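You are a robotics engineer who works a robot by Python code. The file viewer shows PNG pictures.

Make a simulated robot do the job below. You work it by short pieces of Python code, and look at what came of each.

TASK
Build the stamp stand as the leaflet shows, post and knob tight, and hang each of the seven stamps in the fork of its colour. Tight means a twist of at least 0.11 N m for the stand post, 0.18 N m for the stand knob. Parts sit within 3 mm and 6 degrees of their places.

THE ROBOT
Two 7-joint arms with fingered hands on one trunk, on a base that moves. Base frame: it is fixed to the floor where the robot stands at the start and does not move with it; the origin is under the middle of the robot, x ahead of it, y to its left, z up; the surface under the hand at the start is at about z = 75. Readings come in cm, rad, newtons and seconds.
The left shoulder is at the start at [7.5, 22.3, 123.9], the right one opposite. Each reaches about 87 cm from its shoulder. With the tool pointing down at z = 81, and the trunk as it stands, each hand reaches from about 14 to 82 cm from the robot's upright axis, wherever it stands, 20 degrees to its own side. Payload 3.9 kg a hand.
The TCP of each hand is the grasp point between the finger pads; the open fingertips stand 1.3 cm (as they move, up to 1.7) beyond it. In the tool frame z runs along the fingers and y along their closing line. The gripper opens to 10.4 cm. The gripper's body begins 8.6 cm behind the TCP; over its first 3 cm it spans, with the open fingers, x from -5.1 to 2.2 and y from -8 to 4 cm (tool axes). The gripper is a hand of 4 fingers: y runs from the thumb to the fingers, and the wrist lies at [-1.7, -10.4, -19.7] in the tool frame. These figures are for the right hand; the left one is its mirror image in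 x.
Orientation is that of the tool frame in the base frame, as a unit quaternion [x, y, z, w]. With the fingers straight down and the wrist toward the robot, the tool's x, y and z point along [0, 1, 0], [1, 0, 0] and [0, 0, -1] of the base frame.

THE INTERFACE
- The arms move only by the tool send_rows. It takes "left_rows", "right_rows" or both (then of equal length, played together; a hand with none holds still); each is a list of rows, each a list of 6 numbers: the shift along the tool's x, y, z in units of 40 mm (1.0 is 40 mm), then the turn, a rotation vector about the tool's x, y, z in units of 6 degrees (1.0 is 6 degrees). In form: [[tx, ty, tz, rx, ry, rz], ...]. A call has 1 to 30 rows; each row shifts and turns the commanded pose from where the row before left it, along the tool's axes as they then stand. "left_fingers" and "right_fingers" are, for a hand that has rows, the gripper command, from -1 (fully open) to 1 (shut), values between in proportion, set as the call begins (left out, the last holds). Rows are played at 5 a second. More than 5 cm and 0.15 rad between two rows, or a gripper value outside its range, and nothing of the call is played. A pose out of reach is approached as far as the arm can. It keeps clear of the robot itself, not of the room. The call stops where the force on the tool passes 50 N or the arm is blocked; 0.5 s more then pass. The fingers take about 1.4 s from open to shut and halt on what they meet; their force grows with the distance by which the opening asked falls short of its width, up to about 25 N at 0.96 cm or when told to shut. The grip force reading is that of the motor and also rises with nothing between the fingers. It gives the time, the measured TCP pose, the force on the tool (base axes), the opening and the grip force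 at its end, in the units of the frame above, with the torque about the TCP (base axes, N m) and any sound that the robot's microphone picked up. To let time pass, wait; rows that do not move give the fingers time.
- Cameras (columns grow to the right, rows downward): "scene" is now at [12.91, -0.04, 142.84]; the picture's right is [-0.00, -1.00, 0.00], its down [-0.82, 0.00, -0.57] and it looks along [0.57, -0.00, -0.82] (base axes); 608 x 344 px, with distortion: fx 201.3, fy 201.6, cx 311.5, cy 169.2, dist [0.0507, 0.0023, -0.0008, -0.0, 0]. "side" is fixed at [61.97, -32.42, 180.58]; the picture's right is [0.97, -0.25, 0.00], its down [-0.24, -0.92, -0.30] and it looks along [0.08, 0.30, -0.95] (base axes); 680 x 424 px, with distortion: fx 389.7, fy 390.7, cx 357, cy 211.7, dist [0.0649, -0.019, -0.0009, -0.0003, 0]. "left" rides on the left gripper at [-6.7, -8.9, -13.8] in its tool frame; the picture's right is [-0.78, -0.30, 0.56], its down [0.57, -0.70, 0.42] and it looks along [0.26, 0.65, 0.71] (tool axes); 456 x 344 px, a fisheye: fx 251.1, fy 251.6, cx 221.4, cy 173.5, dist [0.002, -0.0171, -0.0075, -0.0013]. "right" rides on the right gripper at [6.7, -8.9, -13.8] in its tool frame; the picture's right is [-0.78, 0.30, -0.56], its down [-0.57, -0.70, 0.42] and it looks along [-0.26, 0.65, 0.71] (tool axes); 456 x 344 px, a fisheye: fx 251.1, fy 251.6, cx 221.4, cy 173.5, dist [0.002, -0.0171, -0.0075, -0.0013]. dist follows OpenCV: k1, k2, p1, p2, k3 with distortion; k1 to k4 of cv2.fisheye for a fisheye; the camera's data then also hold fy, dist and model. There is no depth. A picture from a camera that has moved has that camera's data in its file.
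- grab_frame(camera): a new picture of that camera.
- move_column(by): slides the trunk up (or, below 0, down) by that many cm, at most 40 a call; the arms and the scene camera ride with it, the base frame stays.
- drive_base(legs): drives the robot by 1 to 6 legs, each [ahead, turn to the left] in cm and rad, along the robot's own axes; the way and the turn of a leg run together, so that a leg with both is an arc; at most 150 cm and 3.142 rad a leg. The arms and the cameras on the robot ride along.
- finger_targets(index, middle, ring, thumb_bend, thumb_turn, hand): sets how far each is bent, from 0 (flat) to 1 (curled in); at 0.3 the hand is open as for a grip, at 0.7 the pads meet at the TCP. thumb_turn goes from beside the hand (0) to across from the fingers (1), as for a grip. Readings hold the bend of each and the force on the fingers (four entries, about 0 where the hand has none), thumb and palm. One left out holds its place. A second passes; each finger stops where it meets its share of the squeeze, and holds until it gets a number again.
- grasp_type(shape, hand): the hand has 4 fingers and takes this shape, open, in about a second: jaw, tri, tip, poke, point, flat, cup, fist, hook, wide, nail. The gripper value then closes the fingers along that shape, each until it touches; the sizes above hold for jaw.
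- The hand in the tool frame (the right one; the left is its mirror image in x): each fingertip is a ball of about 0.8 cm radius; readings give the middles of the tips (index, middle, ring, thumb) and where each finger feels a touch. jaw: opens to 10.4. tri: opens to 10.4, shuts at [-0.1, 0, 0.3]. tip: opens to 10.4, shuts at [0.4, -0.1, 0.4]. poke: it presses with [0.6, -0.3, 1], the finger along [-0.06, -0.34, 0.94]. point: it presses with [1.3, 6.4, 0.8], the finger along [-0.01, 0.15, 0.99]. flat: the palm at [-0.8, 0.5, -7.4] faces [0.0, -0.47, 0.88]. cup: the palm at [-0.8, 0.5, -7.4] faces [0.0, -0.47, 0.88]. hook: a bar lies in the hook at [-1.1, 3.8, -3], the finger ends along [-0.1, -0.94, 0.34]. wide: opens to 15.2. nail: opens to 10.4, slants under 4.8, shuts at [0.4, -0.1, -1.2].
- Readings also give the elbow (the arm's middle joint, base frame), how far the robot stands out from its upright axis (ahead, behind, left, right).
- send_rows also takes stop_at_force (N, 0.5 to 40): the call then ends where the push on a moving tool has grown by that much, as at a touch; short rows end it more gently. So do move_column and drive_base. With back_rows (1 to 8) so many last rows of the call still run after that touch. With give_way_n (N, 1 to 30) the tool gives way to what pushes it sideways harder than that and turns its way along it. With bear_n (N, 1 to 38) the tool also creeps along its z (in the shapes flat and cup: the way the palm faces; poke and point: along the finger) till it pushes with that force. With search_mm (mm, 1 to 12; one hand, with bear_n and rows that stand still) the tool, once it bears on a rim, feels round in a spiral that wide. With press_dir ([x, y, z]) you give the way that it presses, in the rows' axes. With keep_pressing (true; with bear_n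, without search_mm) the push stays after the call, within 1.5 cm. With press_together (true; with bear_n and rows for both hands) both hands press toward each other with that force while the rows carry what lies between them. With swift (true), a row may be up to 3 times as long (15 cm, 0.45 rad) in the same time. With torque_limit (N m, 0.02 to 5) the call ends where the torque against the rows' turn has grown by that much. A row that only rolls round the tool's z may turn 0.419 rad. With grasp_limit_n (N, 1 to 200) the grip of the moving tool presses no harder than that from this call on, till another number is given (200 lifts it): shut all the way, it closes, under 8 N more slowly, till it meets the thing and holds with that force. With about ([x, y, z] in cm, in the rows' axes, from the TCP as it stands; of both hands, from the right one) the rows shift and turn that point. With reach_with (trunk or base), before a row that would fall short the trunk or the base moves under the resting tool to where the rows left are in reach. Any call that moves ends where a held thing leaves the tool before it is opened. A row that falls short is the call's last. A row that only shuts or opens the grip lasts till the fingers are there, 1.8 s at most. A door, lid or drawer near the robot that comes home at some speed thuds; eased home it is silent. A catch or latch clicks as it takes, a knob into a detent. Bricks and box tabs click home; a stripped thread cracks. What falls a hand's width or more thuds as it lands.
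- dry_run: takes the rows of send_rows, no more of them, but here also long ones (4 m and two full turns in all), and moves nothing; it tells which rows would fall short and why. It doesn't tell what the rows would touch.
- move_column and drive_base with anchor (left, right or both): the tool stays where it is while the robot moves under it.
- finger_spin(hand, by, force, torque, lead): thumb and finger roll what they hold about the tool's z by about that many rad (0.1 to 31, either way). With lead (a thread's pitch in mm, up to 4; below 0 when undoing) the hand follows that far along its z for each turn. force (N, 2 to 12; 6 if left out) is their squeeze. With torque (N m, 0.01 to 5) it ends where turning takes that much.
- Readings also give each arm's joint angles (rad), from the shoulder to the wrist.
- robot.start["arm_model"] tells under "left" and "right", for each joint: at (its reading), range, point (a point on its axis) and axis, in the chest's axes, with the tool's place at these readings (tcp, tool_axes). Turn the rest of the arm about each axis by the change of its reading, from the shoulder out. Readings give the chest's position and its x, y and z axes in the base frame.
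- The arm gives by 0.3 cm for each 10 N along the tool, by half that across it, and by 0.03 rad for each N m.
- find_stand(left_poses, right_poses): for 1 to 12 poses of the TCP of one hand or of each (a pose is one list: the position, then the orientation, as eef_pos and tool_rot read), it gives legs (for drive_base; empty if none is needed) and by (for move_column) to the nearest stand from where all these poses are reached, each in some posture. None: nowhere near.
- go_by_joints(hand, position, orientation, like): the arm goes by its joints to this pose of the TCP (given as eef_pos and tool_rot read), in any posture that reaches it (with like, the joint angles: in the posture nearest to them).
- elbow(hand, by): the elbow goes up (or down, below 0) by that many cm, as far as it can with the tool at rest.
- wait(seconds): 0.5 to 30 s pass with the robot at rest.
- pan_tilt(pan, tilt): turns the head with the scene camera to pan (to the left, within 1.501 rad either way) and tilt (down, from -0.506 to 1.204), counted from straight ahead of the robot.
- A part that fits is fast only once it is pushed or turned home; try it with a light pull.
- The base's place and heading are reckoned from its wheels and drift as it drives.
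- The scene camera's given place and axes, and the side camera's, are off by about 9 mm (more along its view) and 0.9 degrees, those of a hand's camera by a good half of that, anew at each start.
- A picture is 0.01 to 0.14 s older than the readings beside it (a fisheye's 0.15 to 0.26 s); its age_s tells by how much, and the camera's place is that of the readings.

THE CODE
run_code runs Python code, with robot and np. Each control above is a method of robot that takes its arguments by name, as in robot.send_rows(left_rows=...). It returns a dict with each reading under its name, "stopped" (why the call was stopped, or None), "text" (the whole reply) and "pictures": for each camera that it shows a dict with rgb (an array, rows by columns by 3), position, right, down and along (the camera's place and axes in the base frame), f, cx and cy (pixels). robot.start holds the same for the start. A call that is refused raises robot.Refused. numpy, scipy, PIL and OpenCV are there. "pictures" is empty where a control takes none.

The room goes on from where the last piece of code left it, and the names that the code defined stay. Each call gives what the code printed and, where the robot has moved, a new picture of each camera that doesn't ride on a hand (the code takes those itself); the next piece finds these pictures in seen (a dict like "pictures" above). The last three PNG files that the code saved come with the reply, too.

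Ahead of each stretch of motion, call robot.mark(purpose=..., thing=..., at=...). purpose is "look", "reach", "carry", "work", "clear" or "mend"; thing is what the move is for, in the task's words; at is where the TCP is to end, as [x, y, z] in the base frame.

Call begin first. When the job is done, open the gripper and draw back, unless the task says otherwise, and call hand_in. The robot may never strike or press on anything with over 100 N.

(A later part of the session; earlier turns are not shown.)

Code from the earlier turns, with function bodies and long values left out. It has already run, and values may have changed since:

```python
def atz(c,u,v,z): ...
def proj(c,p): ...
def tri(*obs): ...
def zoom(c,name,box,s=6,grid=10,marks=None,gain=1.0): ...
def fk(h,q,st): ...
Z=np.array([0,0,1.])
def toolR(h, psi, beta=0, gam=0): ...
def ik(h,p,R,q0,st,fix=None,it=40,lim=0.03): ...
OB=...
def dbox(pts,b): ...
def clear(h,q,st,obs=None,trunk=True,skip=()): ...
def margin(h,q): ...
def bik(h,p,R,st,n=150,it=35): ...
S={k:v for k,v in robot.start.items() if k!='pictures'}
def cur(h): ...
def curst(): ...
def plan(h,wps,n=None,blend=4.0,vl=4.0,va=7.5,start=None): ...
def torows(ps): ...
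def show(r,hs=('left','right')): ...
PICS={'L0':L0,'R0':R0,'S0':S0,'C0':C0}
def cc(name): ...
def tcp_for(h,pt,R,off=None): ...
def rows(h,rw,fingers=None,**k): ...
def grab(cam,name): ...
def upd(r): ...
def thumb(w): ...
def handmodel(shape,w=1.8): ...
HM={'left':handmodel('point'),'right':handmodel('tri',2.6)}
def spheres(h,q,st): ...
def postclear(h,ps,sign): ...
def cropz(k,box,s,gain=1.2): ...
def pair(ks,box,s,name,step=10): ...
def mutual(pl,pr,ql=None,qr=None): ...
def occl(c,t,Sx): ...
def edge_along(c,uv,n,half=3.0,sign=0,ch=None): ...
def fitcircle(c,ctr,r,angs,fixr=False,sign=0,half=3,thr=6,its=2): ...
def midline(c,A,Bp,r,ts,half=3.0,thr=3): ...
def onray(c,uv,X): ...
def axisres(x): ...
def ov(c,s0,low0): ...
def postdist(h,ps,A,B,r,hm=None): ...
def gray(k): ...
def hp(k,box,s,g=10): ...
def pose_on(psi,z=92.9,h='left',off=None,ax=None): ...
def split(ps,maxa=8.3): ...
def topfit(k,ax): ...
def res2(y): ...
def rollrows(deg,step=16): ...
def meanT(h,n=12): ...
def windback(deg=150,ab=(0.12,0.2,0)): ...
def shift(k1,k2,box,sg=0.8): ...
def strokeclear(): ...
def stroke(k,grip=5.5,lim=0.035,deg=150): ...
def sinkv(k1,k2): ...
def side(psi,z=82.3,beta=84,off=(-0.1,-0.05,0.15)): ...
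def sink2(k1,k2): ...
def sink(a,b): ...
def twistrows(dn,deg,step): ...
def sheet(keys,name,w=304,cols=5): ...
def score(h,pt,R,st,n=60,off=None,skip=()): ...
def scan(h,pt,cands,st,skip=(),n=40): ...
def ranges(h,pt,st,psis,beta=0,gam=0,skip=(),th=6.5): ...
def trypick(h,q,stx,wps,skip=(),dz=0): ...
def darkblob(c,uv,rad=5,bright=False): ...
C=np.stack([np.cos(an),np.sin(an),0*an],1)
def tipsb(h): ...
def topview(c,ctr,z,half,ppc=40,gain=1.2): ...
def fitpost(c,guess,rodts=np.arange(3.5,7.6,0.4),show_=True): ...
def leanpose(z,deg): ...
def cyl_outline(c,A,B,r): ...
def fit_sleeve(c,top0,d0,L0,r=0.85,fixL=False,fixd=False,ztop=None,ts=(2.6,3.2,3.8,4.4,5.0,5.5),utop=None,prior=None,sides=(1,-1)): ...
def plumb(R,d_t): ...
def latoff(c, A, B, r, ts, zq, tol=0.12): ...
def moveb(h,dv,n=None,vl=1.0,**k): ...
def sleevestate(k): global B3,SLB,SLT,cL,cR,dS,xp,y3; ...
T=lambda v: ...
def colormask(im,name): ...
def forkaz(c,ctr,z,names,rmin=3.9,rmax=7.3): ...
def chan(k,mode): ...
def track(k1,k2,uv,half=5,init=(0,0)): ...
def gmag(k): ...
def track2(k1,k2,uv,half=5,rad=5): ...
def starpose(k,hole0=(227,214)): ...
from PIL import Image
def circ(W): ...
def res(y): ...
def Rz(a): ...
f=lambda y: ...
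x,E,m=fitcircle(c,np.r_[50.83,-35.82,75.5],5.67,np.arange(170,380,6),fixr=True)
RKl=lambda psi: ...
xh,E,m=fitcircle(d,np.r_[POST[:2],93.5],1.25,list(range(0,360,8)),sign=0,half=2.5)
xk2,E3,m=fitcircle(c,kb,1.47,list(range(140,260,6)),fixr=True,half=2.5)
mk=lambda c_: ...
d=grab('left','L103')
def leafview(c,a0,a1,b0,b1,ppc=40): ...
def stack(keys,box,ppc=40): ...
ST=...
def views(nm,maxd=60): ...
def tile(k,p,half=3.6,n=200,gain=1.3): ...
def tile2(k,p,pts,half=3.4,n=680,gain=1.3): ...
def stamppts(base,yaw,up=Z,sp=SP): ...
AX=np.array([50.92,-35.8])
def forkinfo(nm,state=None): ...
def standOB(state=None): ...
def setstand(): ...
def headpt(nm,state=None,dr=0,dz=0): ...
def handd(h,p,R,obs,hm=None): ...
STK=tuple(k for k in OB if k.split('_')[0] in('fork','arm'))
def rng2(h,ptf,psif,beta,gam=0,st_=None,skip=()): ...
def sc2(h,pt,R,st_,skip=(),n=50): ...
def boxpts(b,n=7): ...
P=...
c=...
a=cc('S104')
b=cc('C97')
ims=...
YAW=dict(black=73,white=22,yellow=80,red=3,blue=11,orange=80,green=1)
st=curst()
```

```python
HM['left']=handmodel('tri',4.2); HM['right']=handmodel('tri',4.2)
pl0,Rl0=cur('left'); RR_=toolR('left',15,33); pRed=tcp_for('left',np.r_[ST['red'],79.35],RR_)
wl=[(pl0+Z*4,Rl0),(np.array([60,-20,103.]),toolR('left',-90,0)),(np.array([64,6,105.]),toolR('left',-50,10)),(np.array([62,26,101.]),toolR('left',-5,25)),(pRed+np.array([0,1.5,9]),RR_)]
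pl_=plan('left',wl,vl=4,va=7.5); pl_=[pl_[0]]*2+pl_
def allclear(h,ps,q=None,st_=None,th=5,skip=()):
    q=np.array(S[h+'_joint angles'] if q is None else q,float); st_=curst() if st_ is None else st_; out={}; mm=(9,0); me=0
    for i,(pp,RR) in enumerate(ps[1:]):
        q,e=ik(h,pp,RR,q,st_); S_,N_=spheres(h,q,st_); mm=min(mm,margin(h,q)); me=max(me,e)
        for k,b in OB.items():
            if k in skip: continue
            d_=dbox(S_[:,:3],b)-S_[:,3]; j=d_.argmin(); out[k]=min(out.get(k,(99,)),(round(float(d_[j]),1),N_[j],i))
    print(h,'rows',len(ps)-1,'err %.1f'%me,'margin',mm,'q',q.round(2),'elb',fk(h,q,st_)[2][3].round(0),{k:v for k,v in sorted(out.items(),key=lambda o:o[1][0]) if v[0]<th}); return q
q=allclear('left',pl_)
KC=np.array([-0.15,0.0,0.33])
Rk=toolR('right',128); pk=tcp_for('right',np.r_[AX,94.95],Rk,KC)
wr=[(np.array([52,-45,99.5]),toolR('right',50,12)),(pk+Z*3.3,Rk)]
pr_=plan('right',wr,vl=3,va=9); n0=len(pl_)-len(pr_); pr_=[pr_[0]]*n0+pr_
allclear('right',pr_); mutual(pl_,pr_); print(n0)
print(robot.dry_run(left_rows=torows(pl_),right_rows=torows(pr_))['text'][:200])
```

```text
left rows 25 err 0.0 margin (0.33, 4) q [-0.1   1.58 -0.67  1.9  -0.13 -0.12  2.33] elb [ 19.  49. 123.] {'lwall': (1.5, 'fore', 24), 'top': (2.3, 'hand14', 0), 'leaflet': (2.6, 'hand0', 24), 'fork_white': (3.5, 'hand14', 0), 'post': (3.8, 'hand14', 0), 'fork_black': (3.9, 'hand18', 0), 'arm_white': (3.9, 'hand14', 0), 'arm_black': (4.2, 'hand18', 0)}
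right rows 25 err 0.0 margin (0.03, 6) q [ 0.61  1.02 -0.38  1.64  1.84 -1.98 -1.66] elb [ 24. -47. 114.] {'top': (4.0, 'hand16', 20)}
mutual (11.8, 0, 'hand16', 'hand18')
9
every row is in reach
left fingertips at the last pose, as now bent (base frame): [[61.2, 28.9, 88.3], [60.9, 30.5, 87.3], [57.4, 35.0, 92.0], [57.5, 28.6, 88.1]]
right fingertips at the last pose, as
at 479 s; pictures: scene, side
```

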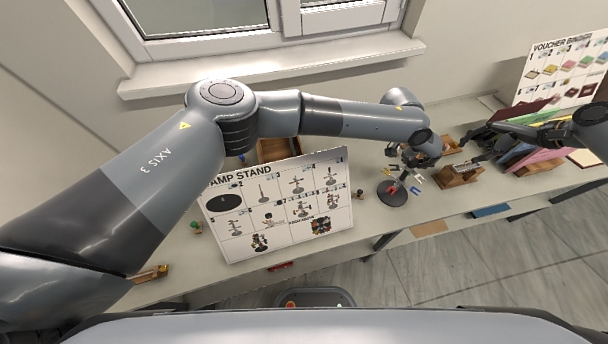

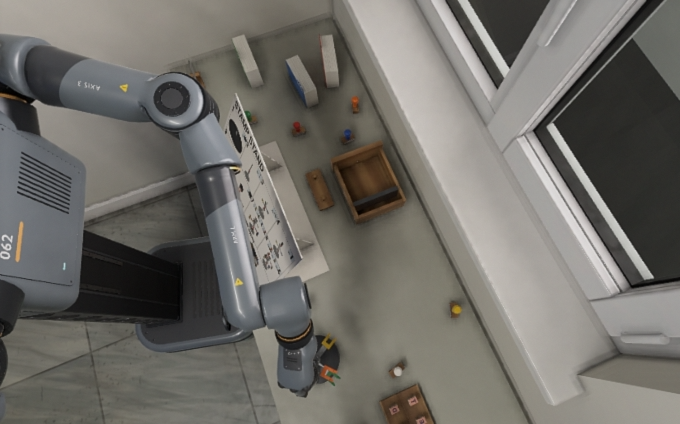

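```python
HM['left']=handmodel('tip',3.2)
def postures(h,p,R,st_=None,skip=(),n=200,step=4):
    st_=curst() if st_ is None else st_; Q=bik(h,p,R,st_,n); seen_=set(); rows_=[]
    for q in Q:
        e=fk(h,q,st_)[2][3]; key=(tuple(np.round(e/step)),q[5]<0)
        if key in seen_: continue
        seen_.add(key); rows_.append((q[5]<0,round(e[2],0),e.round(0),q.round(2),clear(h,q,st_,skip=skip),margin(h,q)))
    for r_ in sorted(rows_,key=lambda o:(o[0],o[1])): print('  ',*r_[2:])
postures('left',pRed,RR_,skip=('red','table','bbox'),step=6)
print('place az102'); s2=dict(low=57,up=57,hung=[]); Rp=toolR('left',24,33); postures('left',tcp_for('left',headpt('red',s2,dz=0.5),Rp),Rp,skip=STK,step=6)
```

```text
[13. 28. 96.] [-0.17  0.2   0.45  1.57 -2.22  0.94  2.97] (2.5, 'leaflet', 'hand0') (0.03, 7)
   [19. 16. 96.] [ 0.08 -0.22  0.92  1.63 -2.53  1.21  2.64] (2.5, 'leaflet', 'hand0') (0.18, 2)
   [ 14.  41. 104.] [-0.24  0.78 -0.04  1.53 -1.86  0.53 -2.97] (2.5, 'leaflet', 'hand0') (0.03, 7)
   [ 14.  43. 105.] [-0.23  0.87 -0.12  1.53 -1.8   0.46 -2.94] (2.5, 'leaflet', 'hand0') (0.07, 7)
   [ 16.  45. 108.] [-0.2   0.99 -0.24  1.53 -1.72  0.36 -2.89] (2.5, 'leaflet', 'hand0') (0.12, 7)
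   [ 18.  46. 111.] [-0.13  1.14 -0.42  1.53 -1.6   0.24 -2.85] (2.5, 'leaflet', 'hand0') (0.16, 7)
   [ 20.  48. 115.] [ 0.01  1.29 -0.72  1.55 -1.29  0.06 -2.97] (2.5, 'leaflet', 'hand0') (0.03, 7)
   [ 26.  48. 120.] [ 0.4   1.46 -1.1   1.61 -2.31  0.03 -1.71] (2.5, 'leaflet', 'hand0') (0.56, 5)
   [ 30.  46. 124.] [ 0.87  1.49 -1.65  1.82  2.79  0.26 -0.35] (2.5, 'leaflet', 'hand0') (0.07, 5)
   [ 32.  45. 126.] [ 1.15  1.44 -2.01  1.85  2.57  0.37 -0.03] (2.5, 'leaflet', 'fore') (0.29, 5)
   [ 34.  44. 127.] [ 1.29  1.38 -2.2   1.86  2.49  0.44  0.13] (2.0, 'leaflet', 'fore') (0.36, 3)
   [16. 19. 95.] [-0.05 -0.09  0.46  1.83  0.53 -1.14 -0.  ] (1.2, 'leaflet', 'fore') (0.31, 2)
   [13. 27. 96.] [-0.18  0.17  0.23  1.84  0.64 -0.97  0.23] (1.8, 'leaflet', 'fore') (0.57, 2)
   [13. 27. 96.] [-0.19  0.19  0.21  1.84  0.65 -0.96  0.25] (1.8, 'leaflet', 'fore') (0.59, 2)
   [20. 13. 97.] [ 0.15 -0.3   0.74  1.82  0.39 -1.26 -0.23] (-0.1, 'leaflet', 'fore') (0.1, 2)
   [12. 34. 98.] [-0.25  0.44  0.04  1.84  0.71 -0.79  0.47] (1.6, 'leaflet', 'fore') (0.67, 4)
   [ 12.  38. 101.] [-0.27  0.63 -0.09  1.84  0.72 -0.65  0.66] (1.7, 'leaflet', 'fore') (0.67, 4)
   [ 13.  42. 105.] [-0.26  0.86 -0.25  1.84  0.66 -0.49  0.92] (2.1, 'leaflet', 'fore') (0.68, 4)
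   [ 14.  43. 106.] [-0.25  0.89 -0.28  1.84  0.65 -0.47  0.97] (2.3, 'leaflet', 'fore') (0.68, 4)
   [ 16.  46. 110.] [-0.19  1.1  -0.5   1.8   0.42 -0.3   1.39] (2.5, 'leaflet', 'hand0') (0.71, 4)
   [ 37.   7. 110.] [ 1.11 -0.35  1.94  1.73 -0.1  -1.41 -0.94] (-2.6, 'leaflet', 'fore') (0.05, 2)
   [ 19.  48. 114.] [-0.04  1.27 -0.76  1.69 -0.22 -0.12  2.21] (2.5, 'leaflet', 'hand0') (0.8, 7)
   [ 26.  48. 120.] [ 0.43  1.46 -1.19  1.57 -1.89 -0.05 -2.11] (2.5, 'leaflet', 'hand0') (0.89, 7)
   [ 28.  47. 122.] [ 0.65  1.48 -1.52  1.56 -1.64 -0.16 -2.27] (2.5, 'leaflet', 'hand0') (0.73, 7)
   [ 34.  44. 126.] [ 1.24  1.37 -2.31  1.55 -1.4  -0.42 -2.23] (2.5, 'leaflet', 'hand0') (0.25, 3)
place az102
   [26. 10. 99.] [ 0.4  -0.22 -0.89  1.45  2.64  1.33 -1.36] (2.8, 'trunk', 'upper') (0.19, 2)
   [21.  8. 99.] [ 0.21 -0.33 -0.79  1.47  2.47  1.23 -1.51] (-1.0, 'trunk', 'upper') (0.07, 2)
   [24. 10. 99.] [ 0.33 -0.25 -0.85  1.45  2.58  1.3  -1.41] (1.7, 'trunk', 'upper') (0.15, 2)
   [ 31.  11. 101.] [ 0.59 -0.12 -1.01  1.42  2.83  1.4  -1.19] (4.2, 'leaflet', 'hand5') (0.03, 5)
   [ 40.   9. 113.] [ 1.2  -0.03 -1.46  1.3  -2.83  1.39 -0.67] (4.2, 'leaflet', 'hand5') (0.03, 5)
   [ 41.   6. 119.] [ 1.46 -0.07 -1.68  1.25 -2.55  1.29 -0.47] (4.2, 'leaflet', 'hand5') (0.31, 5)
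   [ 40.   2. 124.] [ 1.68 -0.15 -1.87  1.2  -2.3   1.16 -0.32] (4.2, 'leaflet', 'hand5') (0.25, 2)
   [ 34.  -4. 129.] [ 2.06 -0.37 -2.2   1.14 -1.83  0.86 -0.14] (4.2, 'leaflet', 'hand5') (0.03, 2)
   [20.  7. 99.] [ 0.2  -0.37 -1.02  1.2  -0.77 -1.19  1.98] (-2.0, 'trunk', 'upper') (0.03, 2)
   [25.  9. 99.] [ 0.39 -0.24 -1.17  1.24 -0.54 -1.31  2.12] (1.9, 'trunk', 'upper') (0.16, 2)
   [23.  9. 99.] [ 0.32 -0.29 -1.11  1.22 -0.63 -1.27  2.07] (0.6, 'trunk', 'upper') (0.11, 2)
   [20.  7. 99.] [ 0.21 -0.36 -1.03  1.2  -0.75 -1.2   1.99] (-1.6, 'trunk', 'upper') (0.04, 2)
   [23.  9. 99.] [ 0.35 -0.27 -1.13  1.23 -0.59 -1.28  2.09] (1.1, 'trunk', 'upper') (0.13, 2)
   [ 28.  10. 100.] [ 0.53 -0.17 -1.28  1.28 -0.38 -1.37  2.24] (4.2, 'trunk', 'upper') (0.23, 2)
   [ 33.  11. 103.] [ 0.74 -0.08 -1.45  1.33 -0.14 -1.42  2.42] (4.2, 'leaflet', 'hand5') (0.32, 2)
   [ 39.  11. 109.] [ 1.05 -0.02 -1.67  1.4   0.17 -1.43  2.68] (4.2, 'leaflet', 'hand5') (0.32, 7)
   [ 40.  10. 111.] [ 1.15 -0.01 -1.75  1.42  0.27 -1.41  2.77] (4.2, 'leaflet', 'hand5') (0.23, 7)
   [ 41.   7. 117.] [ 1.39 -0.04 -1.91  1.46  0.49 -1.33  2.97] (4.2, 'leaflet', 'hand5') (0.03, 7)
   [ 39.   1. 127.] [ 1.84 -0.19 -2.19  1.5   0.85 -1.07 -2.97] (4.2, 'leaflet', 'hand5') (0.03, 7)
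at 479 s; pictures: none, as the robot has not moved
```

```python
HM['left']=handmodel('tri',4.2)
robot.mark(purpose='reach',thing='stand knob',at=[50.9,-35.8,95.3])
r=upd(robot.grasp_type(shape='tri',hand='right'))
pl0,Rl0=cur('left')
wl=[(pl0+Z*4,Rl0),(np.array([60,-20,103.]),toolR('left',-90,0)),(np.array([65,6,105.]),toolR('left',-55,8)),(np.array([64,29,99.]),toolR('left',-15,20))]
pl_=plan('left',wl,vl=4,va=7.5); pl_=[pl_[0]]*2+pl_; allclear('left',pl_)
Rk=toolR('right',120); pk=tcp_for('right',np.r_[AX,94.95],Rk,KC)
wr=[(np.array([52,-45,100.]),toolR('right',50,12)),(pk+Z*3.3,Rk)]
pr_=plan('right',wr,vl=3,va=9); n0=len(pl_)-len(pr_); pr_=[pr_[0]]*n0+pr_
allclear('right',pr_); mutual(pl_,pr_); print(n0)
r=upd(robot.send_rows(left_rows=torows(pl_),right_rows=torows(pr_),left_fingers=0.2,right_fingers=0.2)); show(r)
c=grab('right','R105'); d=grab('left','L105')
x,E,m=fitcircle(c,np.r_[AX,95.7],1.47,np.arange(0,360,8),fixr=True); print(x.round(2),len(E),m)
zoom(c,'a.png',(120,140,300,290),s=6,grid=20,gain=1.5,marks=np.vstack([proj(c,np.r_[AX,95.7]+1.47*C),proj(c,np.r_[AX,94.0]+1.47*C)]))
zoom(d,'b.png',(0,0,456,344),s=2.5,grid=0,gain=1.2)
```

```text
left rows 22 err 0.0 margin (0.48, 2) q [ 1.28  1.78 -1.62  1.97  1.96 -0.43  0.18] elb [ 25.  47. 132.] {'top': (2.3, 'hand14', 0), 'fork_white': (3.5, 'hand14', 0), 'post': (3.8, 'hand14', 0), 'fork_black': (3.9, 'hand18', 0), 'arm_white': (3.9, 'hand14', 0), 'leaflet': (4.2, 'hand18', 7), 'arm_black': (4.2, 'hand18', 0)}
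right rows 22 err 0.0 margin (0.1, 6) q [ 0.56  1.03 -0.33  1.67  1.84 -1.91 -1.55] elb [ 23. -48. 114.] {'top': (4.1, 'hand16', 18)}
mutual (11.8, 0, 'hand16', 'hand18')
7
Traceback (most recent call last):
  File "code214", line 11, in <module>
    r=upd(robot.send_rows(left_rows=torows(pl_),right_rows=torows(pr_),left_fingers=0.2,right_fingers=0.2)); show(r)
          ~~~~~~~~~~~~~~~^^^^^^^^^^^^^^^^^^^^^^^^^^^^^^^^^^^^^^^^^^^^^^^^^^^^^^^^^^^^^^^^^^^^^^^^^^^^^^^^^
Refused: row 9 steps farther than a row can; nothing moved
at 481 s; pictures: scene, side
```

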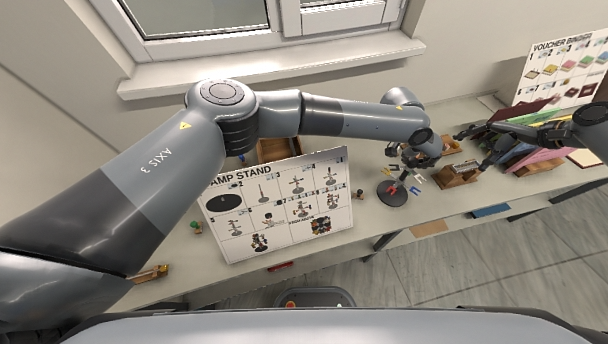

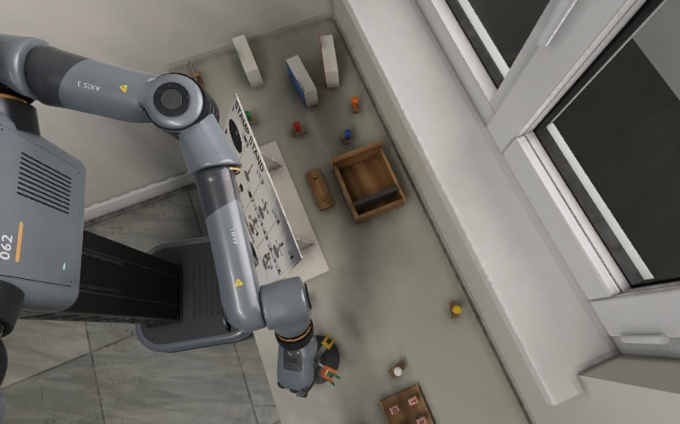

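```python
pr_=plan('right',wr,vl=3,va=7.8); n0=len(pl_)-len(pr_); pr_=[pr_[0]]*n0+pr_
mutual(pl_,pr_); print(n0)
r=upd(robot.send_rows(left_rows=torows(pl_),right_rows=torows(pr_),left_fingers=0.2,right_fingers=0.2)); show(r)
c=grab('right','R105'); d=grab('left','L105')
x,E,m=fitcircle(c,np.r_[AX,95.7],1.47,np.arange(0,360,8),fixr=True); print(x.round(2),len(E),m)
zoom(c,'a.png',(120,140,300,290),s=6,grid=20,gain=1.5,marks=np.vstack([proj(c,np.r_[AX,95.7]+1.47*C),proj(c,np.r_[AX,94.0]+1.47*C)]))
zoom(d,'b.png',(0,0,456,344),s=2.5,grid=0,gain=1.2)
```

```text
mutual (11.8, 0, 'hand16', 'hand18')
5
t 488.9 stopped None
left [63.75 29.01 98.68] psi -14.7 z [-0.09  -0.335 -0.938] F [0.0, 0.2, -0.9] T [0.04, -0.01, 0.01] w 4.21 gf 0.0 ff [0.1, 0.0, 0.1, 0.1, 0.1, 0.0]
   q [ 1.227  1.784 -1.58   1.983  1.939 -0.422  0.197] elb [25.18, 47.27, 132.37] (5.1, 'lwall', 'fore') chest z 124.36
right [ 50.91 -35.71  98.58] psi 119.8 z [ 0.001 -0.002 -1.   ] F [-0.6, 0.3, 0.0] T [-0.01, -0.01, 0.0] w 4.05 gf 0.1 ff [0.0, 0.1, 0.0, 0.1, 0.0, 0.0]
   q [ 0.613  1.124 -0.445  1.677  1.925 -1.82  -1.576] elb [22.7, -49.05, 116.25] (4.5, 'top', 'hand14') chest z 124.36
   left joints allow a turn about the tool's z of : [0.0, 0.0]
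   right joints allow a turn about the tool's z of : [4.014, -1.745]
[ 50.82 -35.84   1.47] 38 0.04250270571399162
at 489 s; pictures: scene, side, a.png, b.png
```

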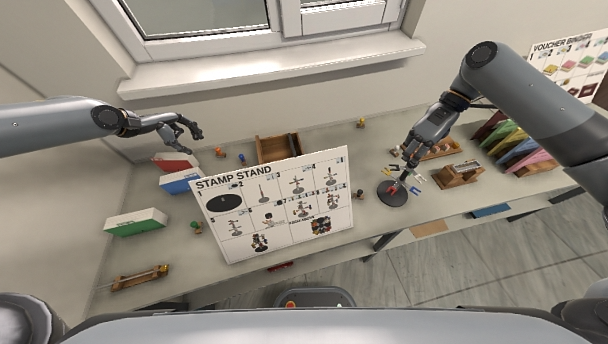

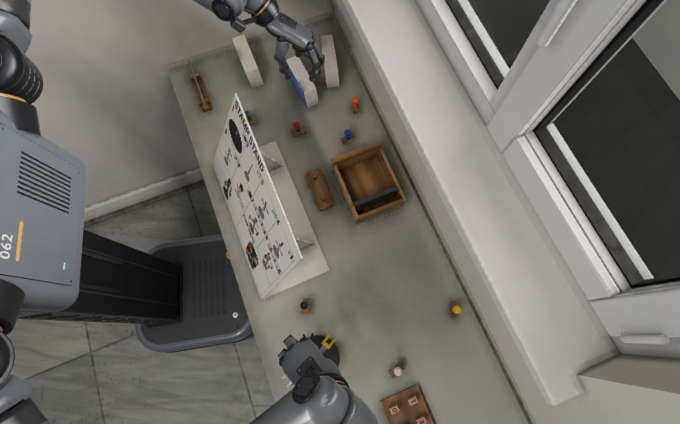

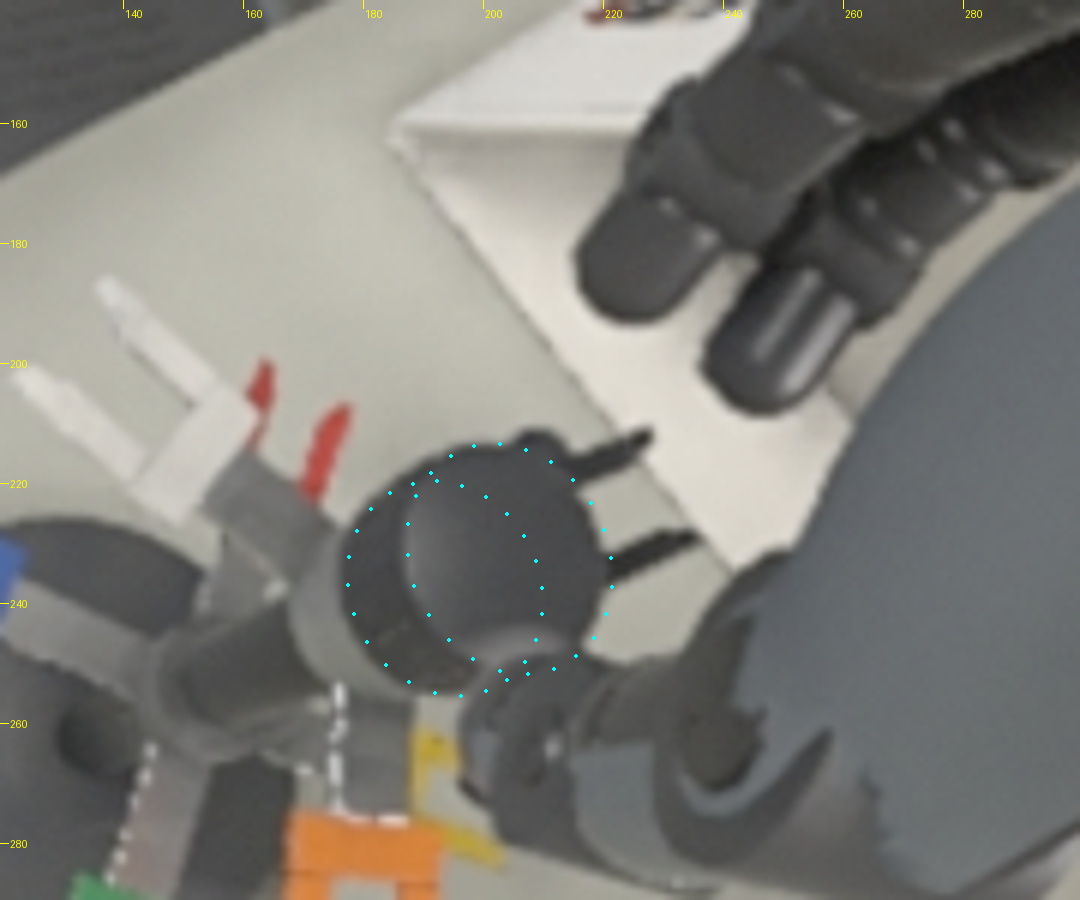

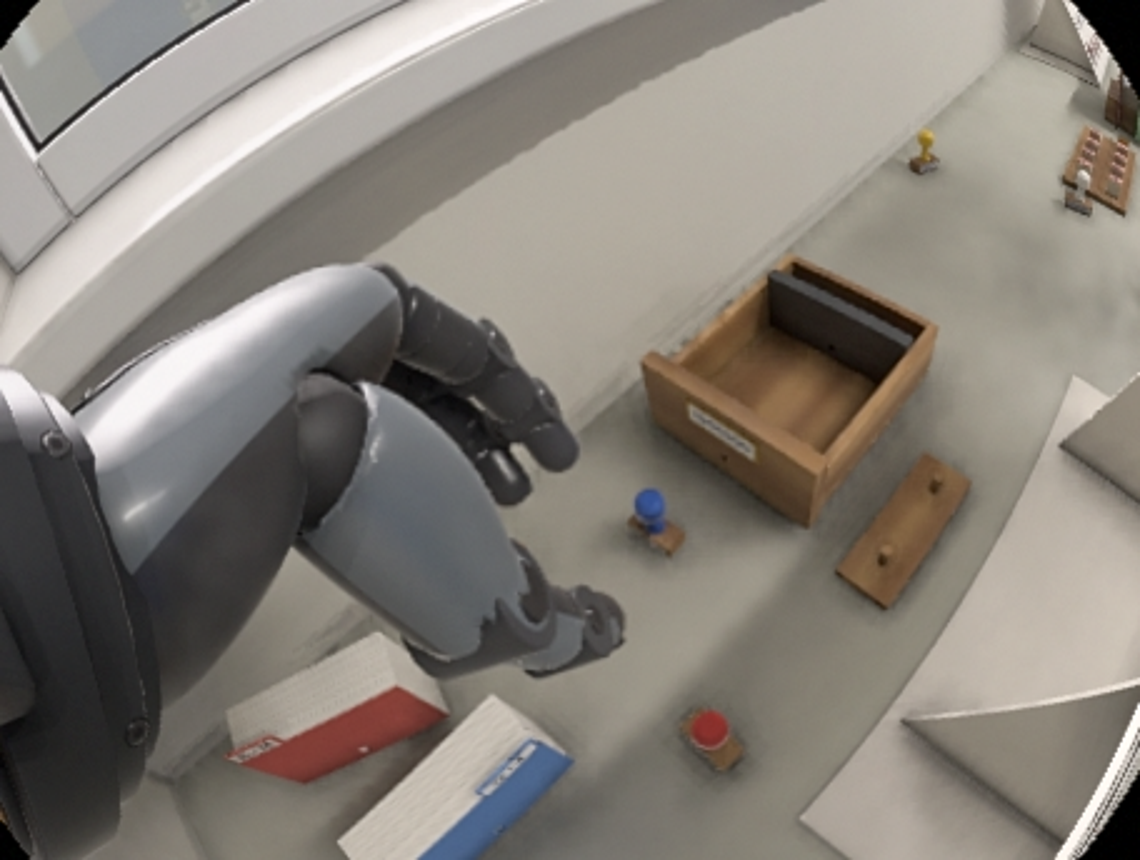

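```python
KC=np.array([-0.1,0.03,0.33]); pm,Rm=PICS['R105']['tool']; R=Rm
dv=tcp_for('right',np.r_[50.85,-35.83,94.75],Rm,KC)-pm; print(dv.round(2))
rw=[T(dv*np.array([0.5,0.5,0.2])),T(dv*np.array([0.5,0.5,0.35])),T(dv*np.array([0,0,0.3])),T(dv*np.array([0,0,0.15]))]
r=rows('right',rw)
robot.mark(purpose='work',thing='stand knob',at=[float(v) for v in cur('right')[0].round(1)])
r=rows('right',[[0]*6]*2,fingers=1,grasp_limit_n=8)
c=grab('right','R106'); zoom(c,'a.png',(150,140,300,290),s=6,grid=20,gain=1.5)
```

```text
[-0.11 -0.2  -3.52]
t 490.1 stopped None
right [ 50.86 -35.98  94.86] psi 119.5 z [-0.002 -0.001 -1.   ] F [0.7, 0.8, 0.9] T [0.0, 0.0, -0.01] w 4.05 gf 0.0 ff [0.0, 0.1, 0.1, 0.0, 0.0, 0.2]
   q [ 0.585  1.11  -0.496  1.653  1.885 -1.766 -1.63 ] elb [22.24, -48.69, 115.37] (2.1, 'top', 'hand14') chest z 124.34
   right joints allow a turn about the tool's z of : [4.014, -1.745]
   tips [[0.86, 2.8, 0.34], [-1.2, 2.84, 0.43], [-2.91, -0.68, -5.34], [0.1, -2.9, 0.32]]
t 492.0 stopped None
right [ 50.88 -35.96  94.89] psi 119.5 z [ 0.  0. -1.] F [-1.0, 0.4, -0.4] T [0.01, 0.0, 0.0] w 2.1 gf 7.9 ff [3.9, 3.5, 0.0, 0.0, 7.0, 0.0]
   q [ 0.585  1.11  -0.496  1.653  1.885 -1.766 -1.63 ] elb [22.24, -48.69, 115.37] (2.1, 'top', 'hand14') chest z 124.34
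   left_mean force : [0.07, -0.02, 0.14]
   right_mean force : [-0.12, 0.05, 0.03]
   right_touch : [[0.55, 1.3, 0.47], [-0.74, 1.27, 0.35], None, [0.02, -1.45, 0.27]]
   right joints allow a turn about the tool's z of : [4.014, -1.745]
   tips [[0.84, 1.81, 0.35], [-1.12, 1.79, 0.4], [-3.02, -0.7, -6.25], [-0.05, -2.13, 0.25]]
at 492 s; pictures: scene, side, a.png
```

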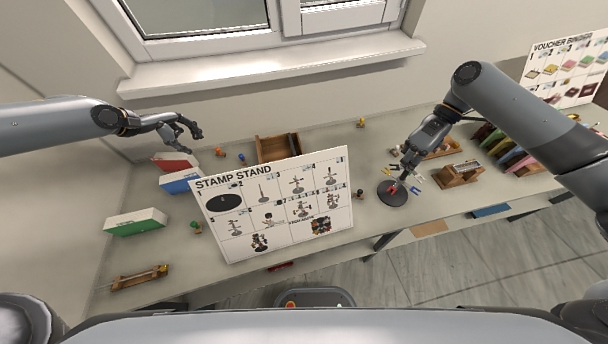

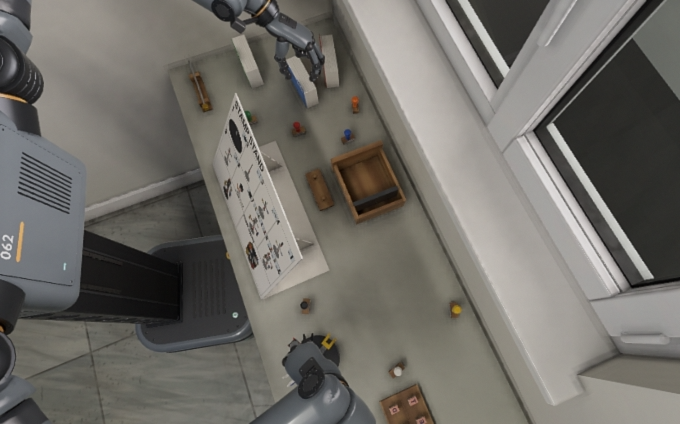

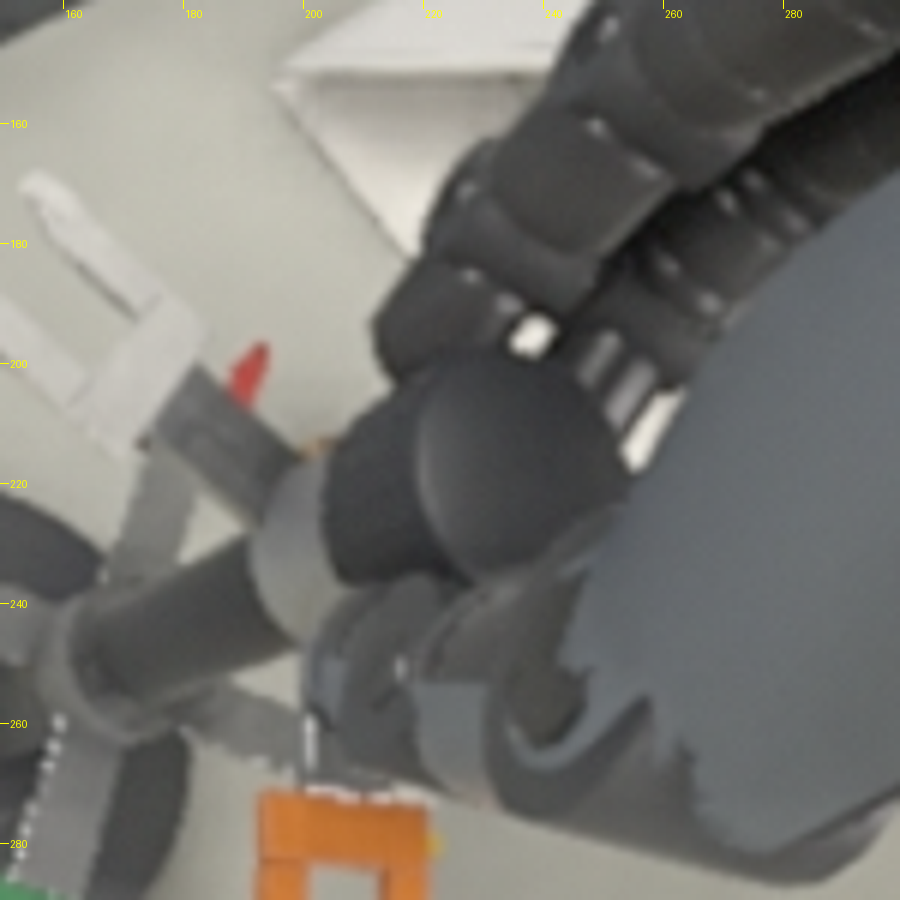

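```python
KC=np.array([-0.13,-0.04,0.33]); ab=[float(v) for v in KC]
def turnrows(deg,step,dz=0):
    rw=rollrows(deg,step)
    for r_ in rw: r_[2]=dz/4*abs(r_[5]*6/deg)
    return rw
def knobpic(name):
    c=grab('right',name); return c
r=rows('right',turnrows(175,15,0.1),about=ab,torque_limit=0.12)
print(S.get('heard') if 'heard' in r else '')
c=grab('right','R107'); zoom(c,'a.png',(120,140,300,290),s=6,grid=20,gain=1.5)
```

```text
t 495.1 stopped None
right [ 51.03 -35.77  94.97] psi -55.3 z [ 0.006  0.002 -1.   ] F [-1.8, 1.8, 1.0] T [0.07, 0.04, 0.04] w 2.05 gf 7.2 ff [3.4, 2.6, 0.1, 0.0, 8.4, 0.0]
   q [ 0.199  0.988 -0.546  2.251  0.29  -1.791  1.653] elb [14.87, -47.27, 108.08] (2.1, 'top', 'hand18') chest z 124.34
   right_touch : [[0.69, 1.17, 0.36], [-0.79, 1.26, 0.27], None, [0.13, -1.57, 0.25]]
   right joints allow a turn about the tool's z of : [1.047, -4.712]
   tips [[0.84, 1.81, 0.35], [-1.08, 1.73, 0.29], [-2.98, -0.52, -6.52], [-0.05, -2.13, 0.25]]
at 495 s; pictures: scene, side, a.png
```

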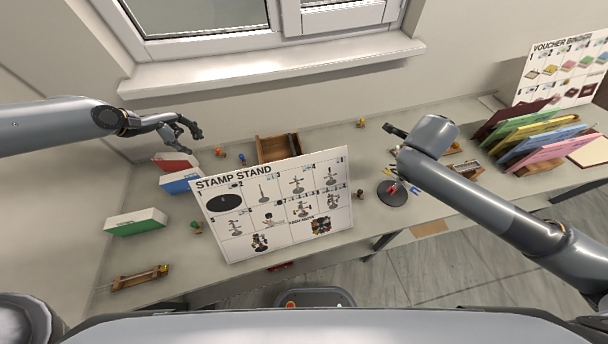

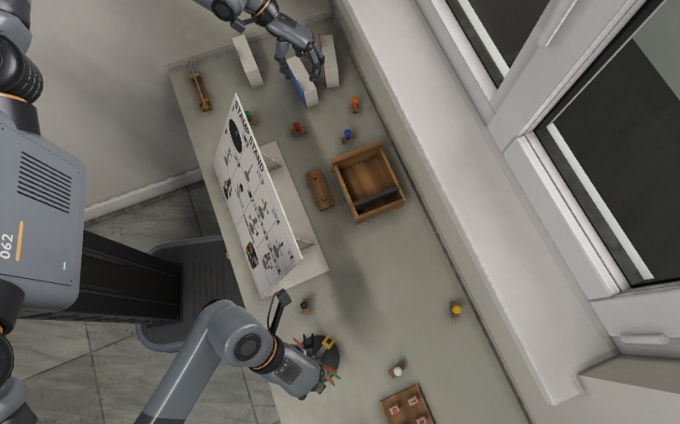

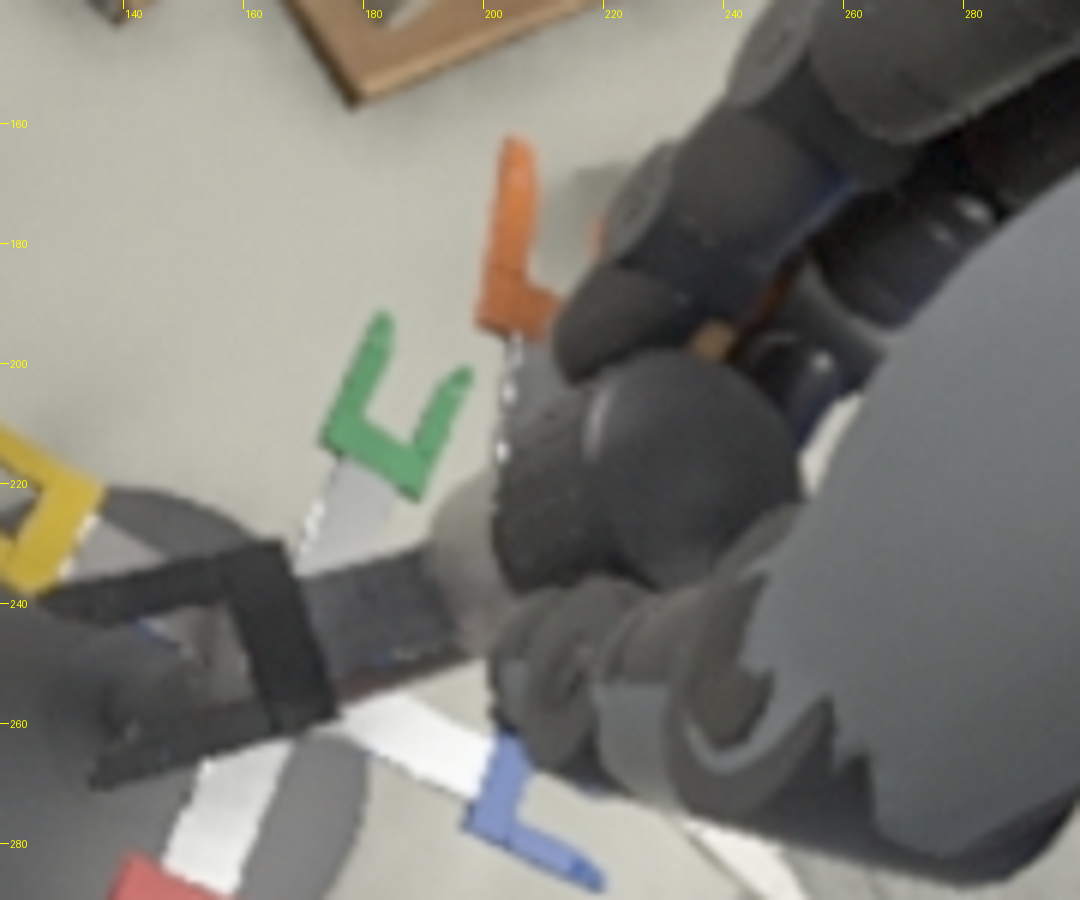

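```python
def brief(r,tag):
    p,R_=cur('right'); print(tag,'t %.1f'%r['time'],r['stopped'],p.round(2),'psi %.1f'%np.degrees(np.arctan2(R_[1,1],R_[0,1])),'F',r['right_ft_force'],'T',r['right_wrist_torque'],'w',r['right_grip_width'],'gf',r['right_grip_force'],'elb',np.round(r['right_elbow']),r.get('heard',''))
NS=[1]
def stroke(ab_back,ab_fwd,dz=0.05,deg=175,lim=0.12):
    r=upd(robot.send_rows(right_rows=[[0]*6]+rollrows(-deg,22),right_fingers=0.2,about=ab_back)); brief(r,'back')
    NS[0]+=1; grab('right','K%d'%NS[0])
    r=upd(robot.send_rows(right_rows=[[0]*6]*2+turnrows(deg,15,dz),right_fingers=1,about=ab_fwd,torque_limit=lim)); brief(r,'turn')
    return r
ab2=[-0.13,-0.08,0.33]
r=stroke(ab,ab2)
for i in range(2):
    if r['stopped'] is None and np.hypot(*r['right_ft_force'][:2])<4: r=stroke(ab2,ab2)
ims=[np.array(Image.fromarray((255*(PICS['K%d'%i]['rgb']/255.)**(1/1.6)).astype(np.uint8)).crop((170,185,270,265)).resize((500,400),Image.BICUBIC)) for i in range(2,NS[0]+1)]
Image.fromarray(np.hstack(ims)).save('a.png')
```

```text
back t 498.7 None [ 50.83 -35.86  94.98] psi 119.9 F [0.6, 0.9, 0.1] T [0.01, 0.0, 0.02] w 4.14 gf 0.1 elb [ 23. -49. 116.] 
turn t 502.9 None [ 51.03 -35.86  95.  ] psi -55.4 F [-1.7, 2.3, -0.1] T [-0.02, 0.0, 0.0] w 2.07 gf 8.1 elb [ 15. -48. 110.] 
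back t 506.5 None [ 50.99 -36.09  94.94] psi 120.0 F [0.6, 0.9, 0.3] T [-0.01, 0.01, -0.01] w 4.15 gf 0.1 elb [ 23. -49. 117.] 
turn t 511.1 None [ 51.09 -35.76  94.89] psi -55.4 F [1.1, 3.6, 0.2] T [0.01, 0.0, 0.06] w 2.16 gf 8.1 elb [ 16. -49. 112.] 
back t 515.0 None [ 50.91 -35.9   94.91] psi 120.0 F [-0.2, -0.8, 0.4] T [-0.05, -0.01, 0.01] w 4.22 gf 0.2 elb [ 23. -50. 118.] 
turn t 519.4 None [ 51.3  -35.89  94.97] psi -55.0 F [-2.0, 2.7, -0.3] T [0.02, 0.01, 0.01] w 2.22 gf 7.7 elb [ 16. -50. 114.]
at 519 s; pictures: scene, side, a.png
```

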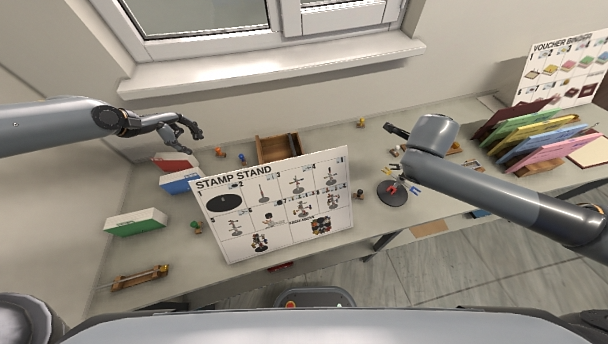

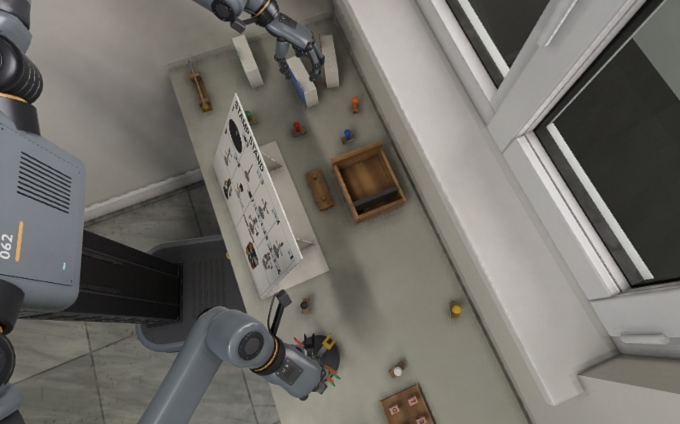

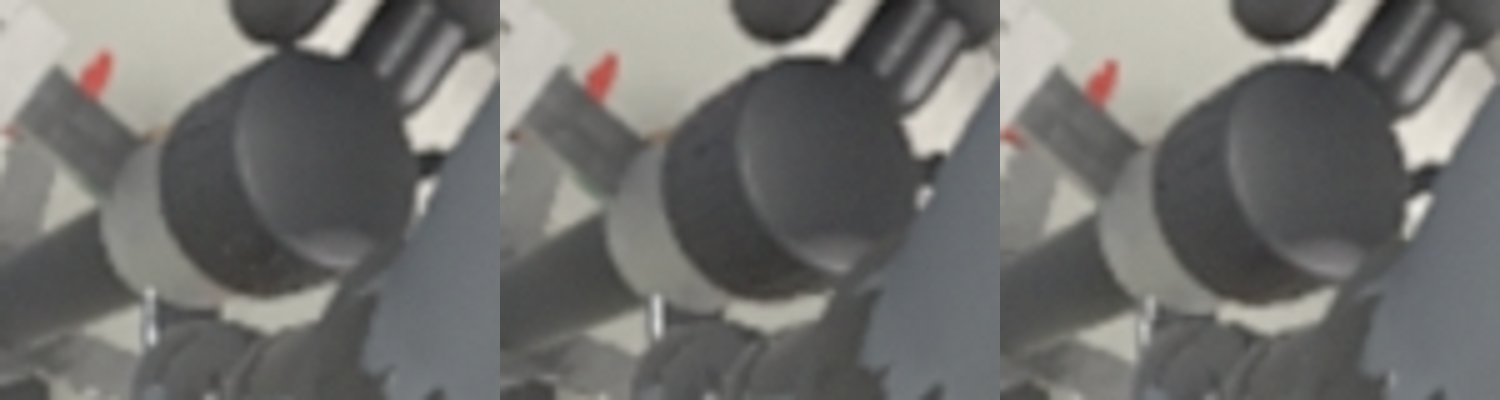

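```python
ab3=[-0.12,0.0,0.33]
r=stroke(ab2,ab3,dz=0.07)
for i in range(2):
    if r['stopped'] is None and np.hypot(*r['right_ft_force'][:2])<4: r=stroke(ab3,ab3,dz=0.07)
ims=[np.array(Image.fromarray((255*(PICS['K%d'%i]['rgb']/255.)**(1/1.6)).astype(np.uint8)).crop((170,185,270,265)).resize((500,400),Image.BICUBIC)) for i in range(NS[0]-2,NS[0]+1)]
Image.fromarray(np.hstack(ims)).save('a.png')
```

```text
back t 523.1 None [ 51.04 -35.94  94.89] psi 120.1 F [-0.1, 0.6, 0.0] T [-0.01, 0.0, 0.0] w 4.14 gf 0.2 elb [ 23. -49. 119.] 
turn t 527.2 None [ 51.06 -35.56  94.87] psi -55.0 F [-0.2, 2.5, 0.5] T [0.01, 0.03, 0.02] w 2.05 gf 7.5 elb [ 17. -51. 115.] 
back t 531.2 None [ 50.9  -35.8   94.74] psi 120.3 F [-0.2, 0.0, 0.0] T [0.0, 0.01, 0.01] w 3.92 gf 0.0 elb [ 23. -50. 120.] 
turn t 535.6 None [ 51.03 -35.76  94.79] psi -54.9 F [0.7, 0.7, 0.5] T [0.05, 0.01, 0.01] w 1.92 gf 7.7 elb [ 17. -51. 116.] 
back t 539.4 None [ 50.9  -35.79  94.76] psi 120.1 F [0.3, 0.4, 0.7] T [0.01, -0.01, 0.02] w 4.09 gf 0.0 elb [ 23. -50. 120.] 
turn t 543.6 None [ 50.91 -35.63  94.73] psi -54.9 F [0.1, 2.5, 2.4] T [0.04, 0.02, 0.02] w 2.15 gf 8.5 elb [ 17. -51. 116.]
at 544 s; pictures: scene, side, a.png
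```

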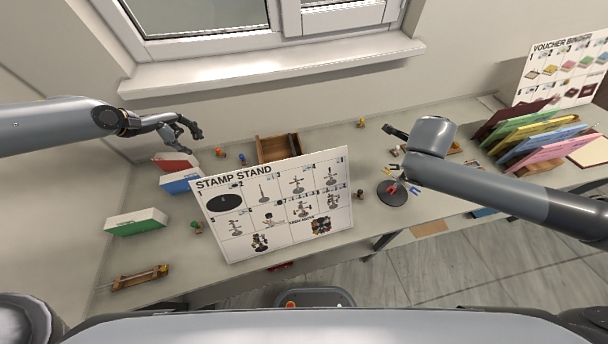

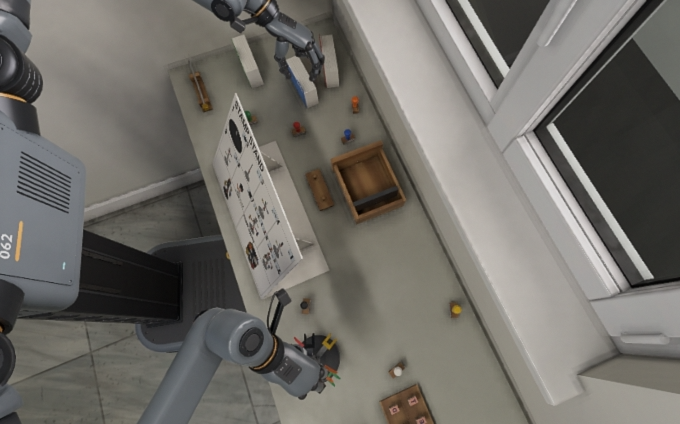

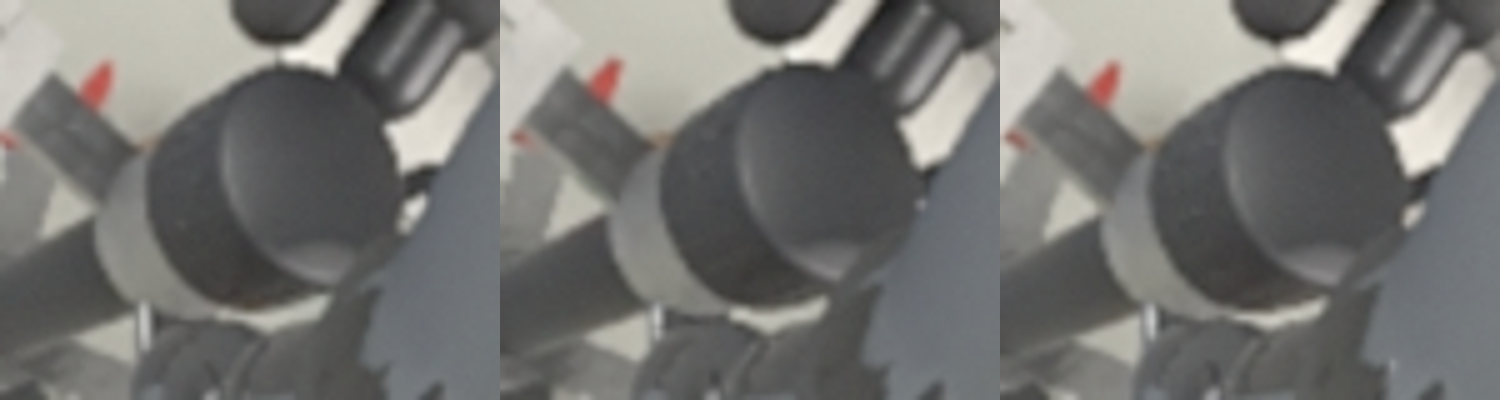

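```python
for i in range(3):
    r=stroke(ab3,ab3,dz=0.04)
    if r['stopped'] is not None or abs(r['right_wrist_torque'][2])>0.07 or np.hypot(*r['right_ft_force'][:2])>4: break
print(r['text'][:600])
ims=[np.array(Image.fromarray((255*(PICS['K%d'%i]['rgb']/255.)**(1/1.6)).astype(np.uint8)).crop((170,185,270,265)).resize((500,400),Image.BICUBIC)) for i in range(NS[0]-2,NS[0]+1)]
Image.fromarray(np.hstack(ims)).save('a.png')
c=grab('right','R108'); zoom(c,'b.png',(90,140,300,330),s=5,grid=20,gain=1.5)
```

```text
back t 547.4 None [ 50.75 -36.1   94.59] psi 120.6 F [0.2, -0.3, -0.1] T [-0.02, 0.01, 0.0] w 4.14 gf 0.0 elb [ 23. -50. 120.] 
turn t 551.5 None [ 50.99 -35.73  94.5 ] psi -54.9 F [1.0, 1.8, -0.1] T [0.05, 0.02, 0.02] w 2.32 gf 7.8 elb [ 17. -51. 116.] 
back t 555.5 None [ 50.89 -36.12  94.75] psi 120.5 F [-0.3, -0.2, 0.2] T [0.01, -0.03, 0.0] w 4.21 gf 0.0 elb [ 23. -50. 120.] 
turn t 558.9 stopped in row 8 (right hand): the torque grew by the amount asked; the commanded pose is now the measured one [ 50.99 -35.78  94.75] psi 49.7 F [2.1, -1.0, 0.9] T [-0.01, 0.02, 0.08] w 1.89 gf 8.5 elb [ 14. -52. 128.] 
time: 558.9
left_eef_pos: [63.87, 28.91, 98.66]
left_tool_rot: [0.78, 0.601, -0.138, 0.104]
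left_ft_force: [-0.4, 0.6, 0.0]
left_wrist_torque: [0.0, -0.02, -0.04]
left_grip_width: 4.21
left_grip_force: 0.1
left_shape: tri
left_bend: [0.54, 0.54, 0.95, 0.54, 1.0]
left_finger forces: [0.0, 0.0, 0.0, 0.0, 0.0, 0.1]
left_fingertips: [[-0.9, 2.81, 0.39], [1.16, 2.86, 0.43], [3.0, -0.67, -5.45], [0.03, -3.02, 0.3]]
left_joint angles: [1.22, 1.782, -1.573, 1.983, 1.936, -0.422, 0.199]
left_elbow: [25.22, 47.22, 132.05]
right_eef_pos: [50.99, -35.78, 94.75]
right_tool_rot: [0.345, 0.939, 0.001, -0.003
at 559 s; pictures: scene, side, a.png, b.png
```

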